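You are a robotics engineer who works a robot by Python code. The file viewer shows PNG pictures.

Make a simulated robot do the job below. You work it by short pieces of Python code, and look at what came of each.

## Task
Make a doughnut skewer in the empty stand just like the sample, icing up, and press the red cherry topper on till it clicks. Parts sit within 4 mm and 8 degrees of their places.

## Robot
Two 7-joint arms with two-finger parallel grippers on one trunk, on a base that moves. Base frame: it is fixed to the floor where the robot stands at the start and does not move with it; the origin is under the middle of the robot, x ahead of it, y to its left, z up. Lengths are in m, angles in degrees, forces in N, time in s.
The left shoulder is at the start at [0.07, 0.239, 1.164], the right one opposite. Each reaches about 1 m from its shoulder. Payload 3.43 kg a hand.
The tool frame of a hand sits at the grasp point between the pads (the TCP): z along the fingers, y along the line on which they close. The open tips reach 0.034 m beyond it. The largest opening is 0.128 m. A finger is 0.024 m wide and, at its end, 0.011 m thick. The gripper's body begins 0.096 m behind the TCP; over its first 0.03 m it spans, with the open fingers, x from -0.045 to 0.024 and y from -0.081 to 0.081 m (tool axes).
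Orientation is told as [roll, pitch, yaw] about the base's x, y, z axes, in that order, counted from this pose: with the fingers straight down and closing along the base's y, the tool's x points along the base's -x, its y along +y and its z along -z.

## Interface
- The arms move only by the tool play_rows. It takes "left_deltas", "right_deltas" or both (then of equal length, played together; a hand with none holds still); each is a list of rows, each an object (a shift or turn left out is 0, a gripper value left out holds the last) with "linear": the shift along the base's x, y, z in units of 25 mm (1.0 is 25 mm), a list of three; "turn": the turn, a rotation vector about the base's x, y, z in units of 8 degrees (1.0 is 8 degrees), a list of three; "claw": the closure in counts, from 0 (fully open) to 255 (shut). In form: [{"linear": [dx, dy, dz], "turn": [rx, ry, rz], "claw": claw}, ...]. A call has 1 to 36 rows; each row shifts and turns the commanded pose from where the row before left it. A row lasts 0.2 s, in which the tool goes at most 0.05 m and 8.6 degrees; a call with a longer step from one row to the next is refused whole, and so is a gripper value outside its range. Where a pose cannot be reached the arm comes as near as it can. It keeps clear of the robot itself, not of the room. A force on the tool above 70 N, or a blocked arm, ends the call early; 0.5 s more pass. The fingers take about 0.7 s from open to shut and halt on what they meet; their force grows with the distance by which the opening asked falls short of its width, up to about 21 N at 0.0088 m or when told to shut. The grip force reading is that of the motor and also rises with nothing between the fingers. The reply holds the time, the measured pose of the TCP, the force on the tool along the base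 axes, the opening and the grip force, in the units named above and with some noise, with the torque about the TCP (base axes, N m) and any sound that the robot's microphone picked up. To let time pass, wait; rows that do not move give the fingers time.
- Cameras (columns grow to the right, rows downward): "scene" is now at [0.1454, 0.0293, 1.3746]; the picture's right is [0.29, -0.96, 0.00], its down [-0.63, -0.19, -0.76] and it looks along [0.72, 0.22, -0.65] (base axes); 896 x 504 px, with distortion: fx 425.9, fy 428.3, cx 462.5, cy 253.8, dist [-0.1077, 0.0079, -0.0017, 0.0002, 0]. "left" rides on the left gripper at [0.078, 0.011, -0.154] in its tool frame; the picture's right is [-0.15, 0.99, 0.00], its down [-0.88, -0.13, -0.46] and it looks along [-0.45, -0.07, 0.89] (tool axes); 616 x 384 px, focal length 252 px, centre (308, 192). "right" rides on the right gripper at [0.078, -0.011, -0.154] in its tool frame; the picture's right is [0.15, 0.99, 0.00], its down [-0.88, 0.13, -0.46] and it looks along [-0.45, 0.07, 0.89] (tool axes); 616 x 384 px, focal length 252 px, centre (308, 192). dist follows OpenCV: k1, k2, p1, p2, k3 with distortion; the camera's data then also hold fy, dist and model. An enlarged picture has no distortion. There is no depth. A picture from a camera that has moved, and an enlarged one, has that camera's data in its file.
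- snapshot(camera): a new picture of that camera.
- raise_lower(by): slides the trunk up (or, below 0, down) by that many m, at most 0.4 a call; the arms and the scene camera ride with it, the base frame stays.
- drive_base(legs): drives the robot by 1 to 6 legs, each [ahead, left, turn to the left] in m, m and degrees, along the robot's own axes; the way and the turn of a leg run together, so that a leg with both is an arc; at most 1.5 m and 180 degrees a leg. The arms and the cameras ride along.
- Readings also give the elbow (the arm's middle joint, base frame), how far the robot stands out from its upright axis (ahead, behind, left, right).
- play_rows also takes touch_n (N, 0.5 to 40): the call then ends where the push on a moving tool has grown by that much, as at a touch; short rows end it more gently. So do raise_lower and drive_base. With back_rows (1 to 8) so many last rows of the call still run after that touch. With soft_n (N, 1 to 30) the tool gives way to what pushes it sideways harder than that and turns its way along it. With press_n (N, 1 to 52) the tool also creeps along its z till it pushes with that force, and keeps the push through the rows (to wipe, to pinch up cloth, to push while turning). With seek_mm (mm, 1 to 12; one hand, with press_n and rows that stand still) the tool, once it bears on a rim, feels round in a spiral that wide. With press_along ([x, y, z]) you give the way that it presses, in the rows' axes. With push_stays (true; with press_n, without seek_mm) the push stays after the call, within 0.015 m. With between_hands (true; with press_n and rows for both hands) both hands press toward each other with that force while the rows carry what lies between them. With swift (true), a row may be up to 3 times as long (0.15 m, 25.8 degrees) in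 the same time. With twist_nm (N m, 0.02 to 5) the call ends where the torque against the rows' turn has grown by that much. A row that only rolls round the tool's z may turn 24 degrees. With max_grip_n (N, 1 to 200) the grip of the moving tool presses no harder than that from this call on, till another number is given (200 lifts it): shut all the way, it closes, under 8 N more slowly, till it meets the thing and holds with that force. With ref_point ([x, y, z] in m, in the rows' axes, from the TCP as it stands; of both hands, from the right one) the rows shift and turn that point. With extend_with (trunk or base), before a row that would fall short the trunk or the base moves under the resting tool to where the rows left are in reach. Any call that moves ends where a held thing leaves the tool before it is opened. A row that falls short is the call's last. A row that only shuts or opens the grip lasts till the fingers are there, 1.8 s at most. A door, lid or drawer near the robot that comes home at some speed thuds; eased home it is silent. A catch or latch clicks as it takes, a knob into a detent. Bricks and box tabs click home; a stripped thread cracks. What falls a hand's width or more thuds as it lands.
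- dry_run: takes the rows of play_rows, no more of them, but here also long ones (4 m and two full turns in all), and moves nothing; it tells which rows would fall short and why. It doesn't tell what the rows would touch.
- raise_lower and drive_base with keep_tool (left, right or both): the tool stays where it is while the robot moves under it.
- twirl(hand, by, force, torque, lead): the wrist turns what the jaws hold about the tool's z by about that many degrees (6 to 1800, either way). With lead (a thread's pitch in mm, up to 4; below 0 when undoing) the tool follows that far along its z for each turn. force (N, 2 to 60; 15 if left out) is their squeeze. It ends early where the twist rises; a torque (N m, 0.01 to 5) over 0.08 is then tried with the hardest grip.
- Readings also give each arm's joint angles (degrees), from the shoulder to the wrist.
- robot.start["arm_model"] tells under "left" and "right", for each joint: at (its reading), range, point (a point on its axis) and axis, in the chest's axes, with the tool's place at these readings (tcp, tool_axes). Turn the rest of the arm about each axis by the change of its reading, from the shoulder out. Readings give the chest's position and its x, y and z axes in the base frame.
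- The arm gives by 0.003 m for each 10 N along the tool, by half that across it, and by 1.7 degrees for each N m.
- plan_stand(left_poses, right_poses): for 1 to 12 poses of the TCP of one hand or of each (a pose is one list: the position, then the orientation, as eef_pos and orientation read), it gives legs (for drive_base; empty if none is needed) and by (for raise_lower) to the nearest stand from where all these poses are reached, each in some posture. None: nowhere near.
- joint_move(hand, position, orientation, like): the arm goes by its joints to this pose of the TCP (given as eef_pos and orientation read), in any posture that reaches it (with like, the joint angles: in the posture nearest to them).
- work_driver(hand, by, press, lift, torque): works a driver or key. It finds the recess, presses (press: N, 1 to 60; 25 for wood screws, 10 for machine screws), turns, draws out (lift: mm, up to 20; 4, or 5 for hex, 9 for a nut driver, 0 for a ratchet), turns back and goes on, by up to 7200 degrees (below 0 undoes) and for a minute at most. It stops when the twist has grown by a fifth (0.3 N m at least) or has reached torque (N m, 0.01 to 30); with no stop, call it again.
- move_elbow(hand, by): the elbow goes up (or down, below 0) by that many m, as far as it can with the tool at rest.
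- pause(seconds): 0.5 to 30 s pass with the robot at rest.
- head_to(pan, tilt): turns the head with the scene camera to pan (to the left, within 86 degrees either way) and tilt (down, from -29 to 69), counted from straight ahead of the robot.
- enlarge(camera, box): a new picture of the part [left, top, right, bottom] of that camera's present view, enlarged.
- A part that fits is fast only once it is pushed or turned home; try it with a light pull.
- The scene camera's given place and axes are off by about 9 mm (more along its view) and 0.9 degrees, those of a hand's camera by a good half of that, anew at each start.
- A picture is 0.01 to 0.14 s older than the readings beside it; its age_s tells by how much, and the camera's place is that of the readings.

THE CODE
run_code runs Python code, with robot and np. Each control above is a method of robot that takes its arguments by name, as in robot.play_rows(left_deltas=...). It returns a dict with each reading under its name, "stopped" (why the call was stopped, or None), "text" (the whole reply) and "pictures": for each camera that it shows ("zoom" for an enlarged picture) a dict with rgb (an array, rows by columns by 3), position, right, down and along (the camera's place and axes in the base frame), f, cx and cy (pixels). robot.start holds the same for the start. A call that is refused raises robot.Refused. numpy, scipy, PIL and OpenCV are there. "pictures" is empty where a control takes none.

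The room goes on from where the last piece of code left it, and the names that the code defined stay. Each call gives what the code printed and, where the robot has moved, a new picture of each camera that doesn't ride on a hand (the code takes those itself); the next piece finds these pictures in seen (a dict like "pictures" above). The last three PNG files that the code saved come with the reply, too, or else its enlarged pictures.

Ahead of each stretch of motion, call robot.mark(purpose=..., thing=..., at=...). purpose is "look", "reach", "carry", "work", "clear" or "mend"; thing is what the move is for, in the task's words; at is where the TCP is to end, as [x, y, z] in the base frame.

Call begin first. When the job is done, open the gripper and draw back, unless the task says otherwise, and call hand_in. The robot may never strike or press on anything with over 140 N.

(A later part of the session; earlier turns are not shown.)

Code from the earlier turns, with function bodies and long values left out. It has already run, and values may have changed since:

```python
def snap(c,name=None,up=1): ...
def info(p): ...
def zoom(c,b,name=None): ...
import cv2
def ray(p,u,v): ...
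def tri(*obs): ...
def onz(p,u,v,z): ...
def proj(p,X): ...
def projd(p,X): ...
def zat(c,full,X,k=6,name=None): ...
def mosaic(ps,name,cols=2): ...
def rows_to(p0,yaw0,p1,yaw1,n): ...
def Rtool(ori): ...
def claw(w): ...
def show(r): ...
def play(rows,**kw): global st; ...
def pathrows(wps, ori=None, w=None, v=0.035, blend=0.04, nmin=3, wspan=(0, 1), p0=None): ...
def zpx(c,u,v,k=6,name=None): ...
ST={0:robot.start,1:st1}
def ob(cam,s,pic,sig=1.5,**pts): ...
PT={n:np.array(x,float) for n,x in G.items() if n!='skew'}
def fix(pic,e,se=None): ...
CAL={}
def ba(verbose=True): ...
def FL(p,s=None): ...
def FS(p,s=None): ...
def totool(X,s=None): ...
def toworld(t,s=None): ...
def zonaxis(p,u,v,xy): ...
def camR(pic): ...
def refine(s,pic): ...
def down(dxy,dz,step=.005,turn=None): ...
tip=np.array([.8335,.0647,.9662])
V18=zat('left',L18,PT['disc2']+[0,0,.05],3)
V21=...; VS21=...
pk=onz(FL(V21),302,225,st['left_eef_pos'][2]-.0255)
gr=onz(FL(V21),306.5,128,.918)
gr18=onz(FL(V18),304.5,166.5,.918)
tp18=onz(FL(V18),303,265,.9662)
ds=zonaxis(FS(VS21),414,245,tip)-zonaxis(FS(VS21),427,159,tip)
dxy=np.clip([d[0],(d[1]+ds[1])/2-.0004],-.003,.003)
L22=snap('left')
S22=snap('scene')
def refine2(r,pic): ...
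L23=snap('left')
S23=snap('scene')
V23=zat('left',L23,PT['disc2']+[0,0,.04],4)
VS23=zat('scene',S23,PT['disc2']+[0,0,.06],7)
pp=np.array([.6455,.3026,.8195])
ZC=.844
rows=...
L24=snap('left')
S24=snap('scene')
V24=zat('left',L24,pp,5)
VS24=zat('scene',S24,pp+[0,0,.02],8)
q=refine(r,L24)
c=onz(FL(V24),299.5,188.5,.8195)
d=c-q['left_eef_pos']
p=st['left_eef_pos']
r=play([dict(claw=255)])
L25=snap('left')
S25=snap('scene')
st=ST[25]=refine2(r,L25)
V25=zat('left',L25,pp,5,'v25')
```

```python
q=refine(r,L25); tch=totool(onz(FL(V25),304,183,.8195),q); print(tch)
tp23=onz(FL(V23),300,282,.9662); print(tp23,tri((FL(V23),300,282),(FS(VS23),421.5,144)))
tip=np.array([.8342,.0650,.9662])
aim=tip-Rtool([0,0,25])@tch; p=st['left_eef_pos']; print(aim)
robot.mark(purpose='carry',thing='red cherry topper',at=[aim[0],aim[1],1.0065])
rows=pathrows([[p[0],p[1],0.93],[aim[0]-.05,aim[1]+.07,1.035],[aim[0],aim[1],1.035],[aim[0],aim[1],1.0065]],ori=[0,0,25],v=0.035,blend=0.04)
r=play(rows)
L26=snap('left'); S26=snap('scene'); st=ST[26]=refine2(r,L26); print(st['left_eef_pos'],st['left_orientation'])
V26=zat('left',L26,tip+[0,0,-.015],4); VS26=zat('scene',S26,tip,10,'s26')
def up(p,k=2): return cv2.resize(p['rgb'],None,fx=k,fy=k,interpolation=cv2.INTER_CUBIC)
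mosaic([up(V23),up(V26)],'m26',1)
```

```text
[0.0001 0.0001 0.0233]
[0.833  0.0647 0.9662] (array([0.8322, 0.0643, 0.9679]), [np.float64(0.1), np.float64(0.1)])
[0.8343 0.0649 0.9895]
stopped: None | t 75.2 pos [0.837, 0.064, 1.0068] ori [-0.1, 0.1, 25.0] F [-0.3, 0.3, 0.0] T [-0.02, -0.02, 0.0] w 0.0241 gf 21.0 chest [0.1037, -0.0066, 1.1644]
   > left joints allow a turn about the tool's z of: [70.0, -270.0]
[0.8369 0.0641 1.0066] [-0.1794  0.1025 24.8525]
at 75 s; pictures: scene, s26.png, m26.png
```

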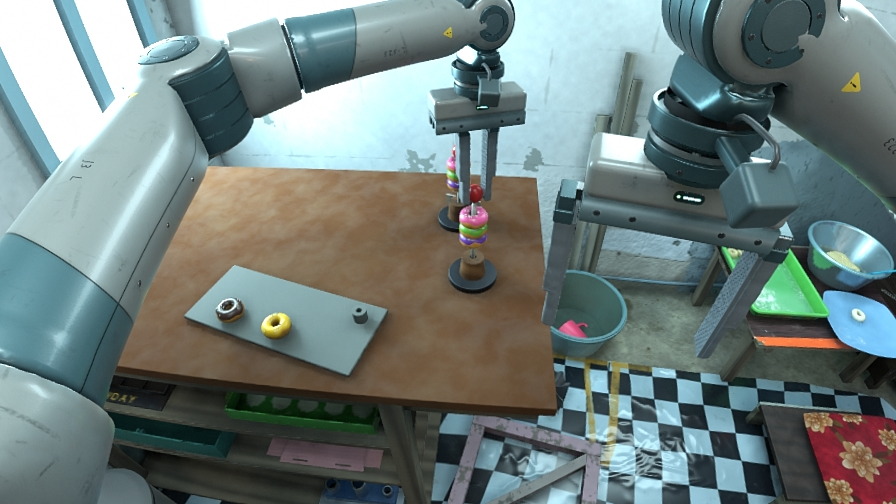

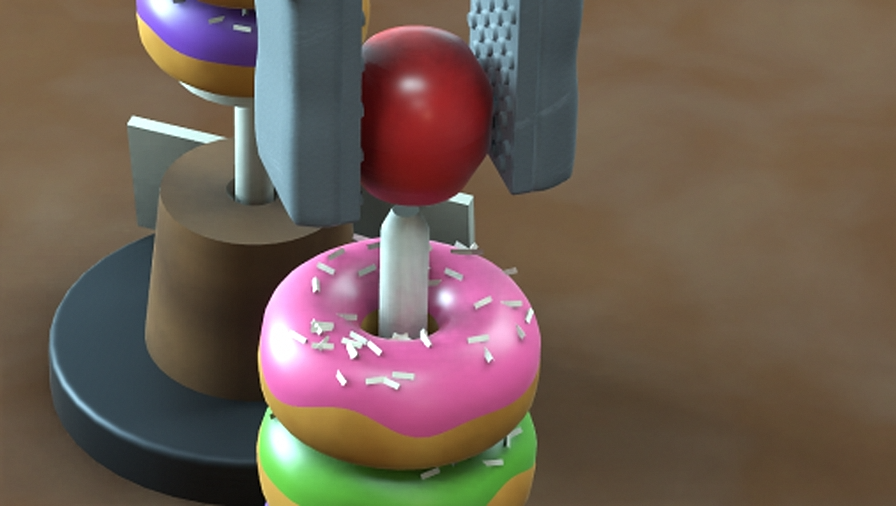

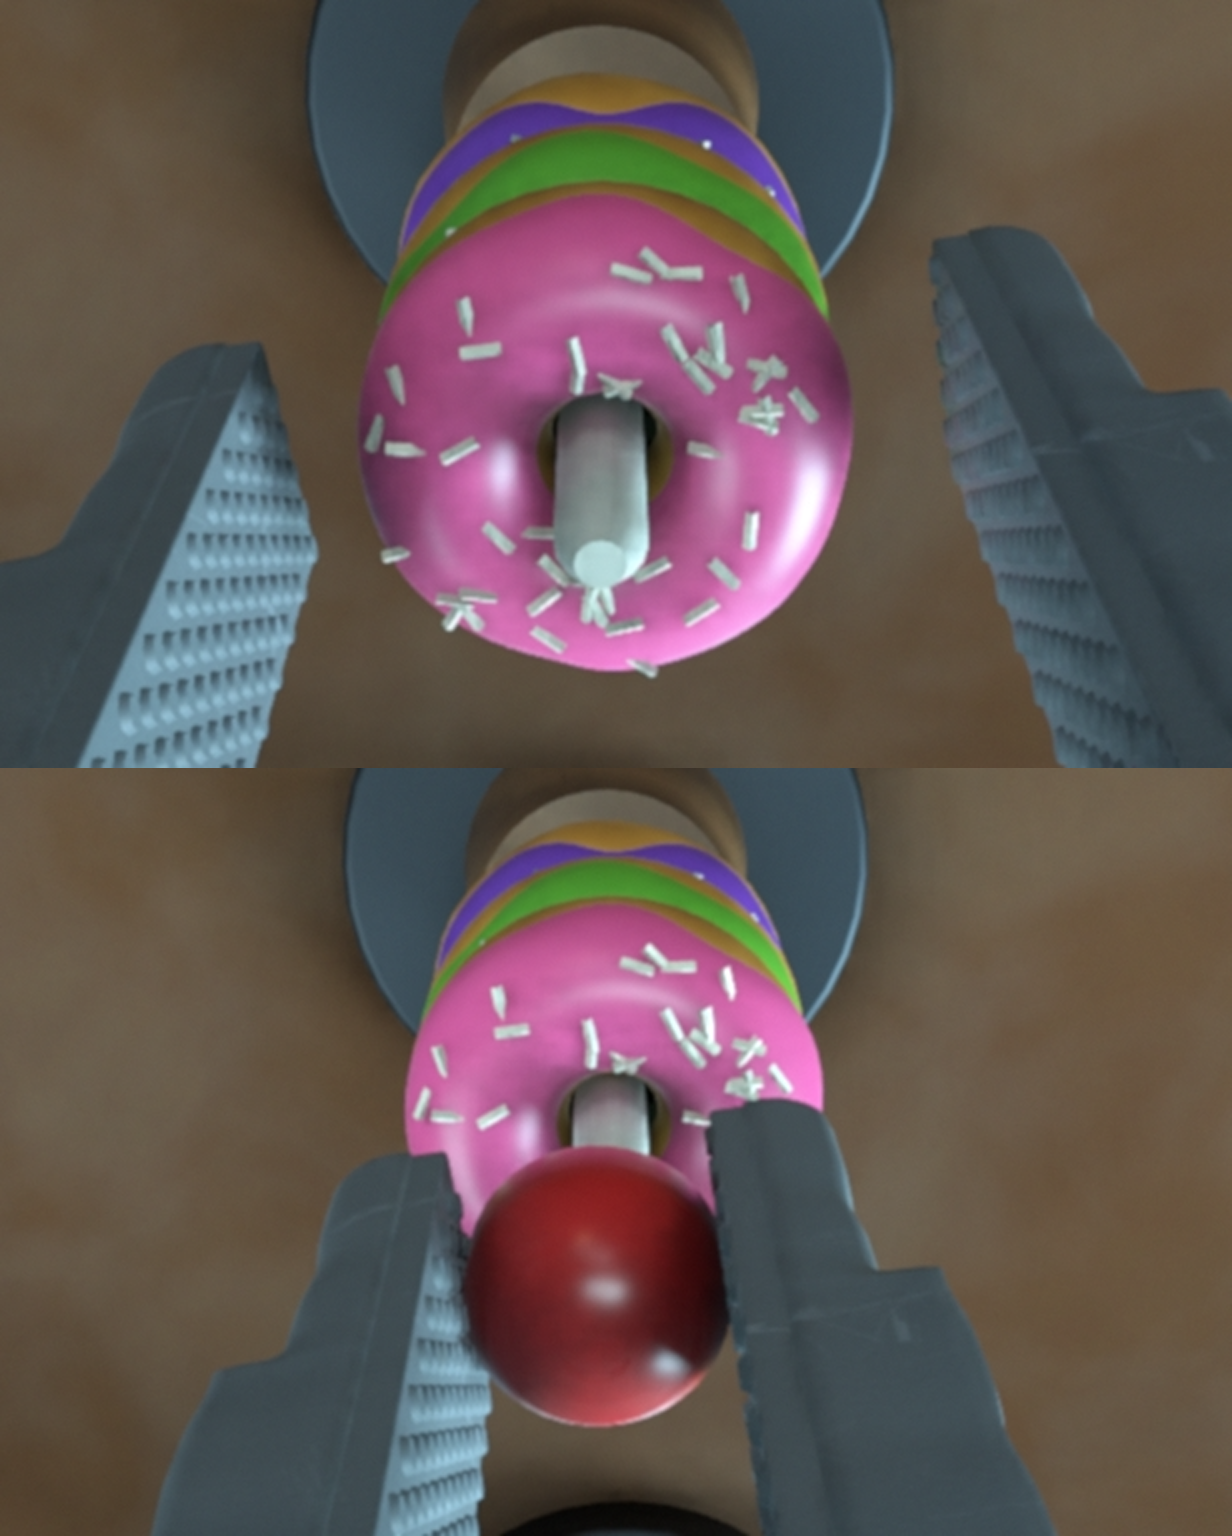

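```python
spr23=[(310,193.5),(240,175.5),(230,225.5),(315.5,136),(351,225.5)]
spr26=[(313.5,148),(256,131.5),(246.5,174.5),(318.5,99),(348.5,175.5)]
rel=onz(FL(V23),300,282,.9662)-np.mean([onz(FL(V23),*s,.9485) for s in spr23],0)
tp=np.mean([onz(FL(V26),*s,.9485) for s in spr26],0)+rel
ch=onz(FL(V26),298.5,259,st['left_eef_pos'][2]-.0237)
print(rel,tp,ch,tp-ch)
a=tri((FL(V26),298.5,259),(FS(VS26),416,116)); b=onz(FS(VS26),406,209,.9662); print(a,b, onz(FS(VS26),416,116,st['left_eef_pos'][2]-.0237))
d=np.clip((tp-ch)[:2],-.004,.004)
r=play([dict(linear=[float(d[0]/.05),float(d[1]/.05),-.001/.025])]*2)
L27=snap('left'); S27=snap('scene'); st=ST[27]=refine2(r,L27); print(st['left_eef_pos'],st['left_orientation'])
V27=zat('left',L27,tip+[0,0,-.015],4); VS27=zat('scene',S27,tip,10,'s27'); mosaic([up(V27)],'m27',1)
```

```text
[0.0082 0.0043 0.0177] [0.8342 0.0649 0.9662] [0.8368 0.0641 0.9829] [-0.0026  0.0008 -0.0167]
(array([0.8368, 0.0638, 0.983 ]), [np.float64(0.3), np.float64(0.3)]) [0.8347 0.0646 0.9662] [0.8369 0.0635 0.9829]
stopped: None | t 76.1 pos [0.8342, 0.0658, 1.0052] ori [-0.1, 0.1, 25.0] F [-0.4, 0.4, -0.1] T [0.0, -0.02, -0.01] w 0.0241 gf 21.8 chest [0.1037, -0.0066, 1.1644]
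   > left joints allow a turn about the tool's z of: [70.0, -270.0]
[0.8336 0.0659 1.0051] [-0.1547  0.0993 24.8691]
at 76 s; pictures: scene, s27.png, m27.png
```

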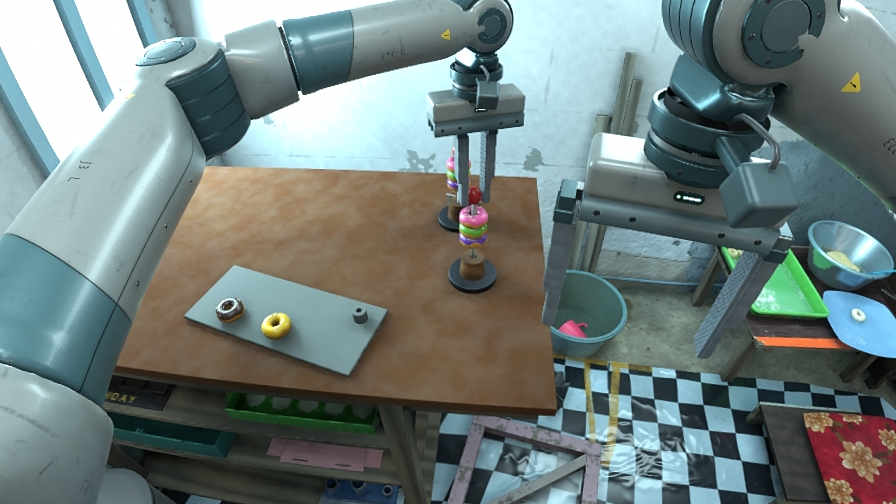

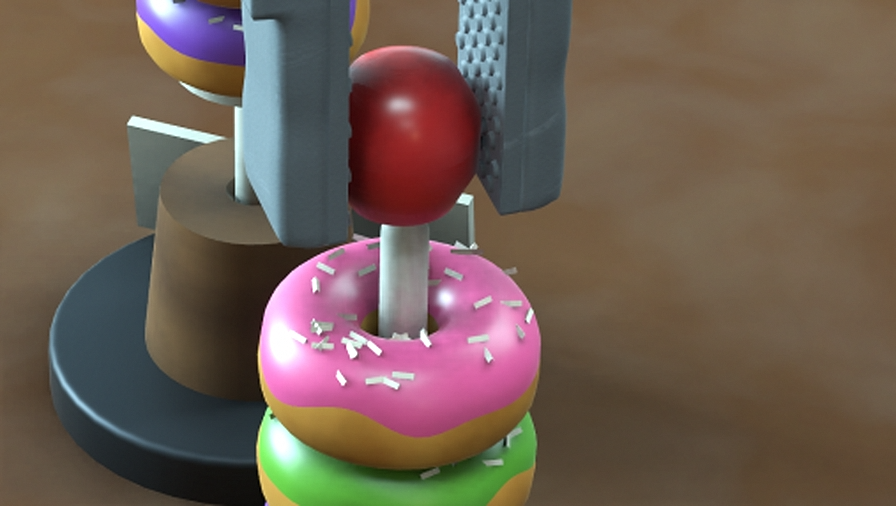

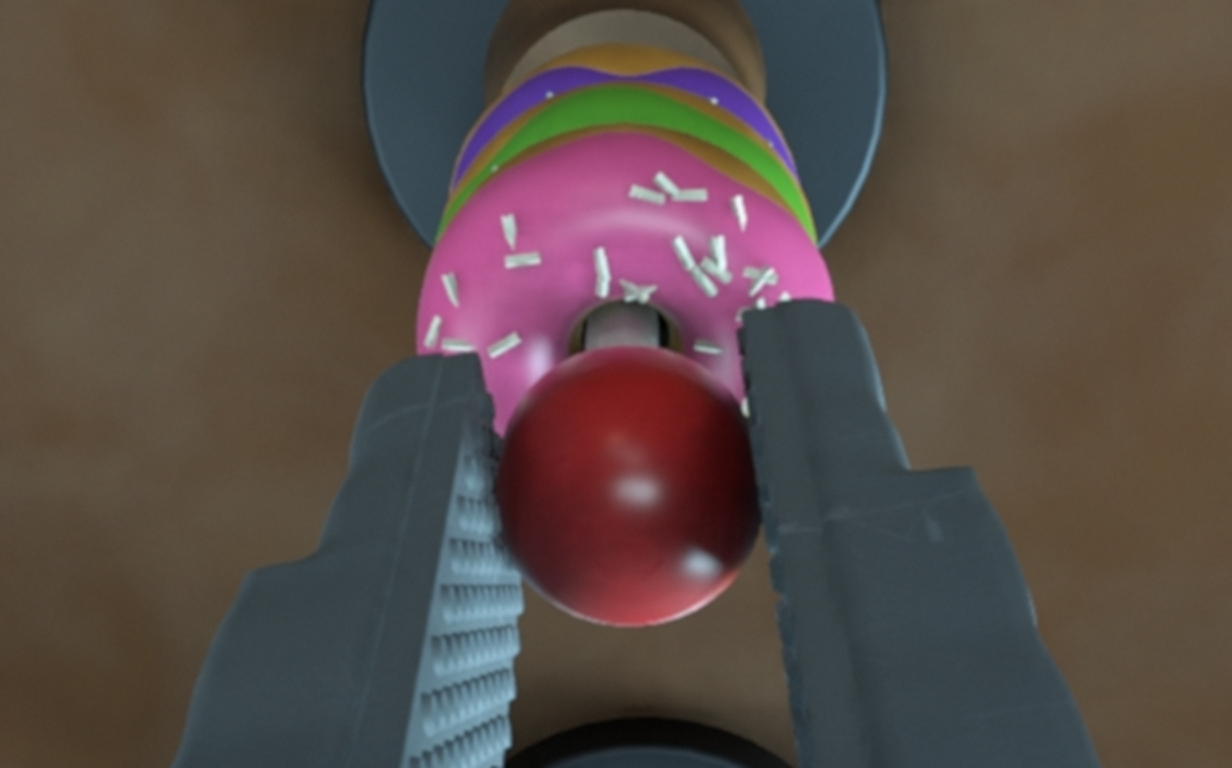

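```python
spr27=[(319,146),(261,130),(252.5,172.5),(323.5,97),(354,174)]
tp=np.mean([onz(FL(V27),*s,.9485) for s in spr27],0)+rel; ch=onz(FL(V27),314.5,243,st['left_eef_pos'][2]-.0237); d=np.clip((tp-ch)[:2],-.001,.001); print(d)
robot.mark(purpose='work',thing='red cherry topper',at=[.8342,.065,.991])
rows=[dict(linear=[float(d[0]*.7/.025),float(d[1]*.7/.025),-.0015/.025])]+[dict(linear=[0,0,-.0015/.025])]*12
r=play(rows,touch_n=18)
L28=snap('left'); S28=snap('scene'); st=ST[28]=refine2(r,L28); print(st['left_eef_pos'],st['left_orientation'])
V28=zat('left',L28,tip+[0,0,-.015],4,'v28'); VS28=zat('scene',S28,tip,10,'s28')
```

```text
[ 0.0005 -0.0007]
stopped: None | t 78.9 pos [0.8331, 0.0649, 0.9894] ori [-0.2, 0.0, 25.0] F [0.5, 0.2, 6.6] T [0.02, 0.0, 0.01] w 0.0241 gf 21.0 chest [0.104, -0.0078, 1.1637]
   > left joints allow a turn about the tool's z of: [70.0, -270.0]
   > heard: snap
[0.8334 0.065  0.9897] [-0.2119 -0.0075 24.7933]
at 79 s; pictures: scene, v28.png, s28.png
```

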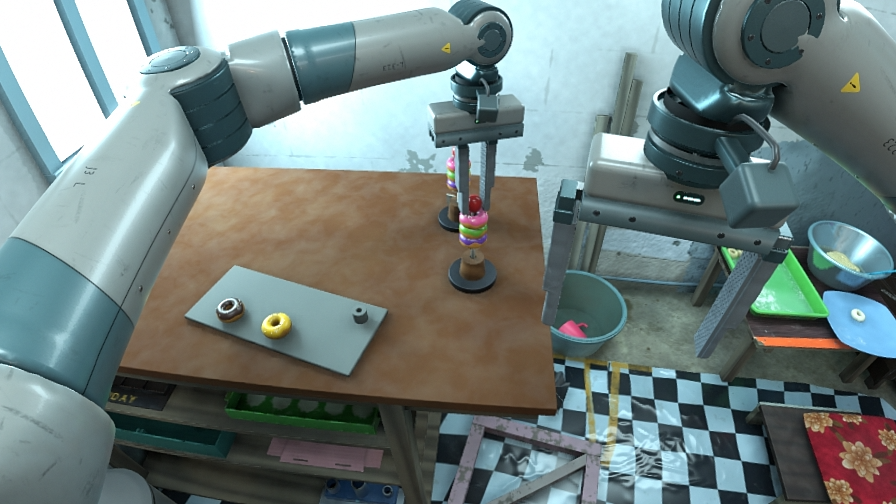

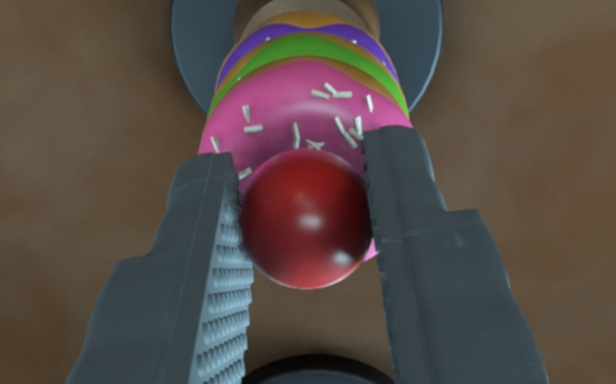

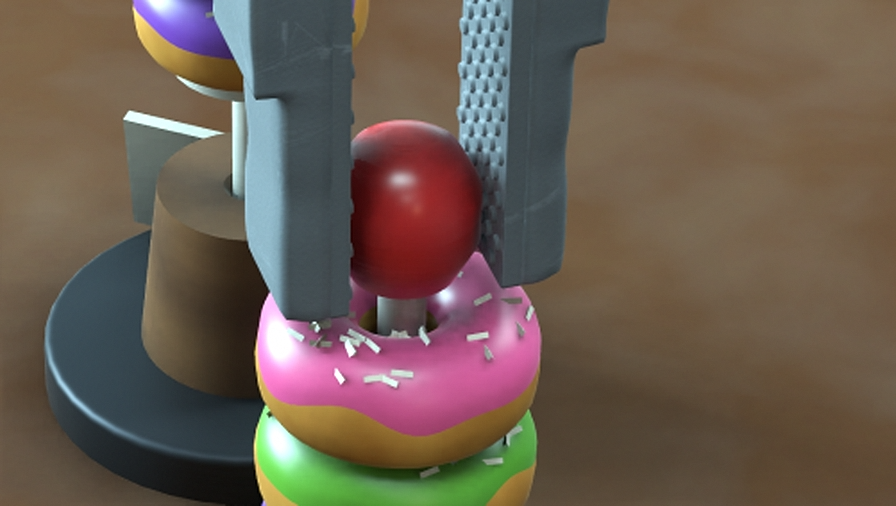

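```python
robot.mark(purpose='work',thing='red cherry topper',at=[.8337,.065,.9935])
r=play([dict(linear=[0,0,.00175/.025])]*4,touch_n=10)
L29=snap('left'); S29=snap('scene'); st=ST[29]=refine2(r,L29); print(st['left_eef_pos'],st['left_orientation'])
V29=zat('left',L29,tip+[0,0,-.015],4); VS29=zat('scene',S29,tip,10)
mosaic([V28,V29],'m29'); mosaic([VS28,VS29],'ms29')
```

```text
stopped: None | t 80.4 pos [0.8337, 0.0659, 0.9914] ori [-0.1, 0.1, 25.0] F [-0.3, 0.5, 0.0] T [-0.01, -0.01, -0.03] w 0.0241 gf 20.9 chest [0.1054, -0.0073, 1.1643]
   > left joints allow a turn about the tool's z of: [70.0, -270.0]
[0.8333 0.0657 0.9911] [-0.1917  0.1267 24.9229]
at 80 s; pictures: scene, m29.png, ms29.png
```

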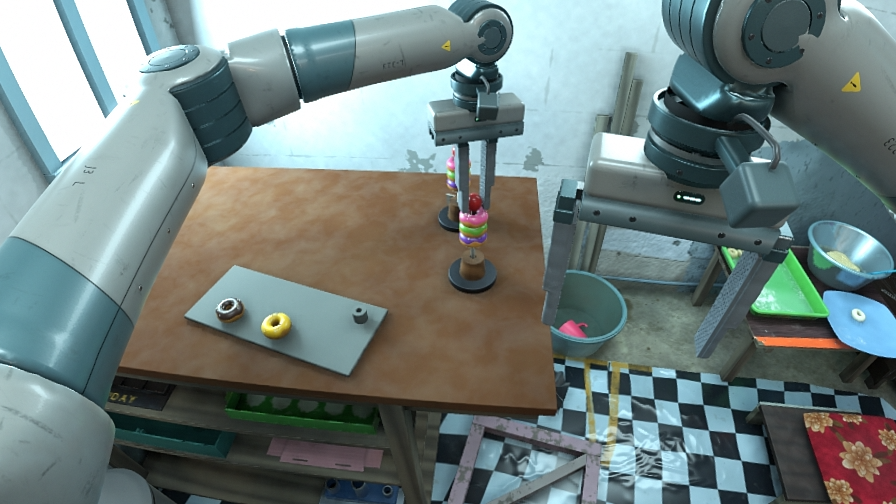

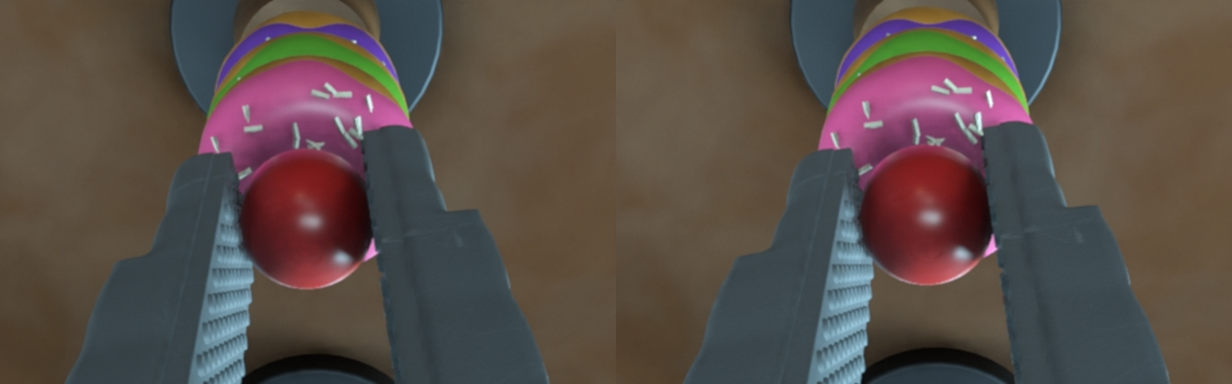

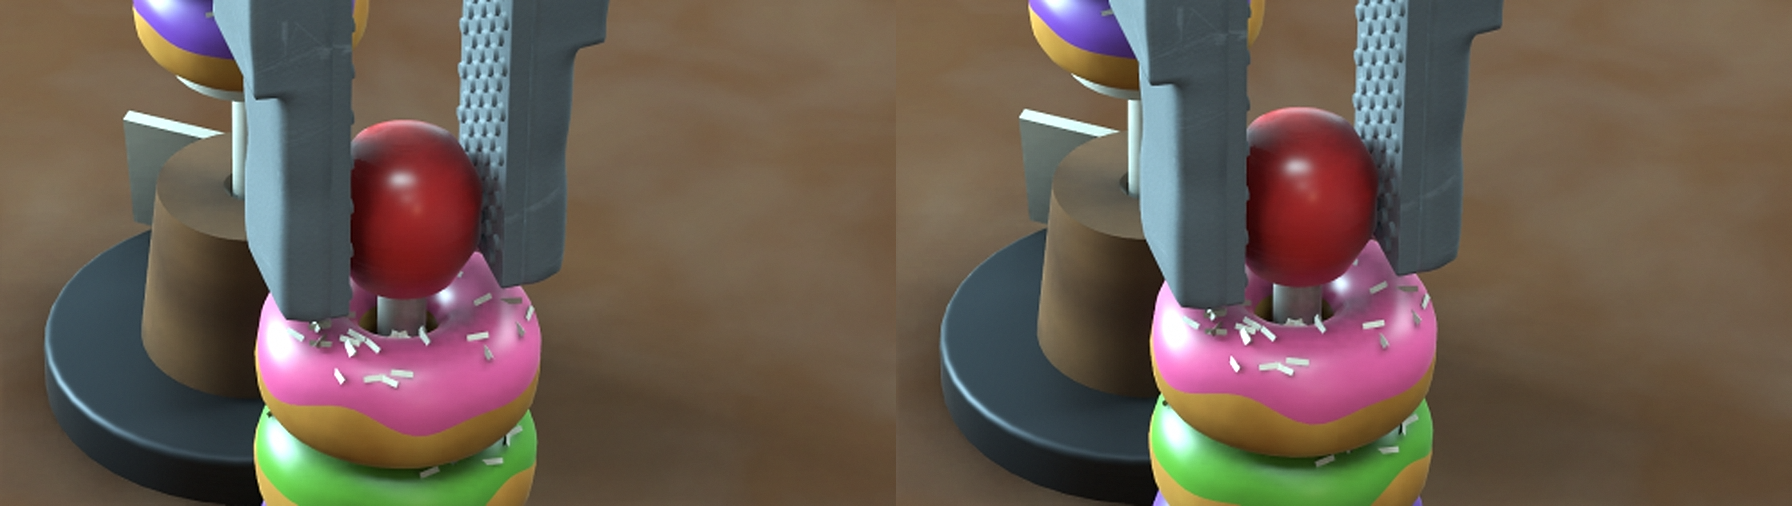

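```python
robot.mark(purpose='work',thing='doughnut skewer',at=[.8337,.065,.989])
r=play([dict(linear=[0,0,-.0016/.025])]*2)
p=np.array(r['left_eef_pos'])
robot.mark(purpose='clear',thing='red cherry topper',at=[.70,.25,1.08])
rows=[dict(claw=claw(.07)),dict(),dict()]+pathrows([[p[0],p[1],1.065],[.70,.25,1.08]],v=.04,blend=.03)
for i,row in enumerate(rows[3:]): row['claw']=claw(min(.128,.07+.012*(i+1)))
r=play(rows[:1]); r=play(rows[3:])
L30=snap('left'); S30=snap('scene'); st=ST[30]=refine2(r,L30)
VS30=zat('scene',S30,[.834,.065,.895],4.5); VS30s=zat('scene',S30,[1.001,.116,.895],5.3); mosaic([VS30,VS30s],'ms30')
V30=zat('left',L30,[.834,.065,.91],4,'v30')
```

```text
stopped: None | t 81.3 pos [0.8335, 0.0653, 0.9892] ori [-0.1, 0.0, 25.0] F [0.5, -0.2, 3.0] T [0.0, 0.0, 0.03] w 0.0241 gf 20.7 chest [0.105, -0.0073, 1.1644]
   > left joints allow a turn about the tool's z of: [70.0, -270.0]
stopped: None | t 82.1 pos [0.8331, 0.0651, 0.9885] ori [-0.1, 0.2, 25.0] F [0.4, -0.2, 0.3] T [0.0, 0.0, 0.01] w 0.0696 gf 0.1 chest [0.1053, -0.0074, 1.1643]
   > left joints allow a turn about the tool's z of: [70.0, -270.0]
stopped: None | t 85.4 pos [0.6998, 0.2487, 1.0794] ori [-0.2, 0.3, 24.8] F [-0.4, 0.2, -0.2] T [-0.02, -0.01, -0.02] w 0.1281 gf 0.1 chest [0.1046, -0.0061, 1.1649]
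   > left joints allow a turn about the tool's z of: [70.0, -270.0]
at 85 s; pictures: scene, ms30.png, v30.png
```

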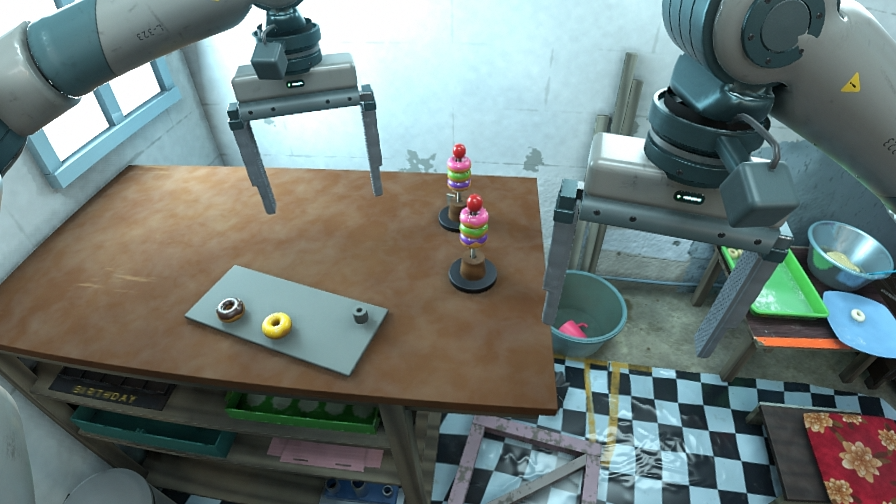

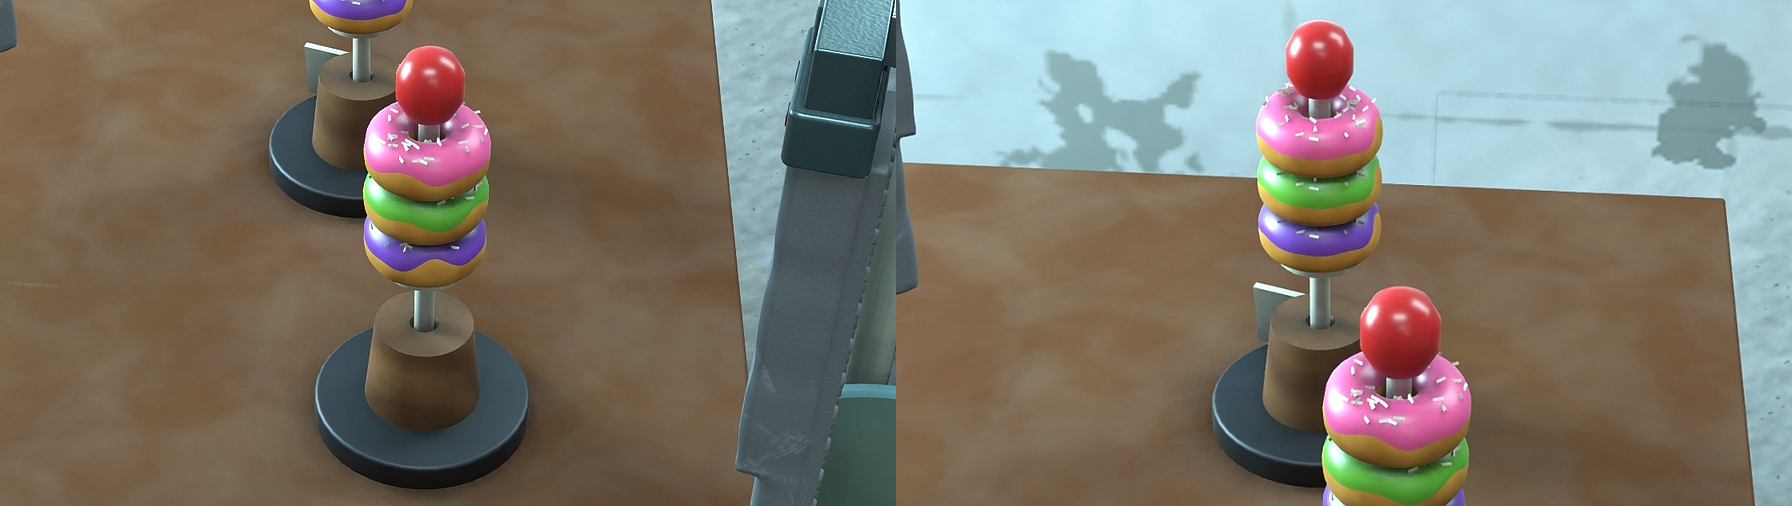

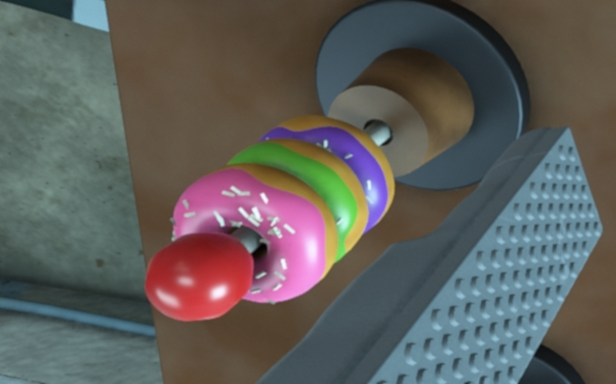

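```python
A=FS(VS30);B=FS(VS30s);C=FL(V30)
h,_=tri((A,424,323),(C,378,133)); print('hole',h)
print('cherry',tri((A,431,85),(C,199,276))[0]-h,'pink',tri((A,427.5,149),(C,255,234))[0]-h)
print('new',[(zonaxis(A,*uv,h)-h).round(4) for uv in [(431,85),(427.5,149),(426.5,194),(425,237)]])
hs=onz(B,424,322,h[2]); print('sample',hs,[(zonaxis(B,*uv,hs)-hs).round(4) for uv in [(424,60),(423.5,131),(423,180),(423.5,226)]])
print('yellow',onz(fix(S30,CAL['E']['scene']),277,325,.8187),'brown',onz(fix(S30,CAL['E']['scene']),230.5,310,.8187))
```

```text
hole [0.8343 0.0643 0.8505]
cherry [-0.0004 -0.0002  0.1164] pink [0.0001 0.0003 0.0874]
new [array([0.    , 0.    , 0.1156]), array([-0.0001,  0.0008,  0.0866]), array([-0.0001,  0.0007,  0.0653]), array([-0.0001,  0.0009,  0.0441])]
sample [1.0002 0.1167 0.8505] [array([ 0.0001, -0.0004,  0.1165]), array([ 0.    , -0.0001,  0.087 ]), array([0.    , 0.0002, 0.0658]), array([0.    , 0.0001, 0.0452])]
yellow [0.6514 0.3672 0.8187] brown [0.6675 0.465  0.8187]
at 85 s; pictures: none, as the robot has not moved
```

Request:
hand_in()

```text
Handed in.
```

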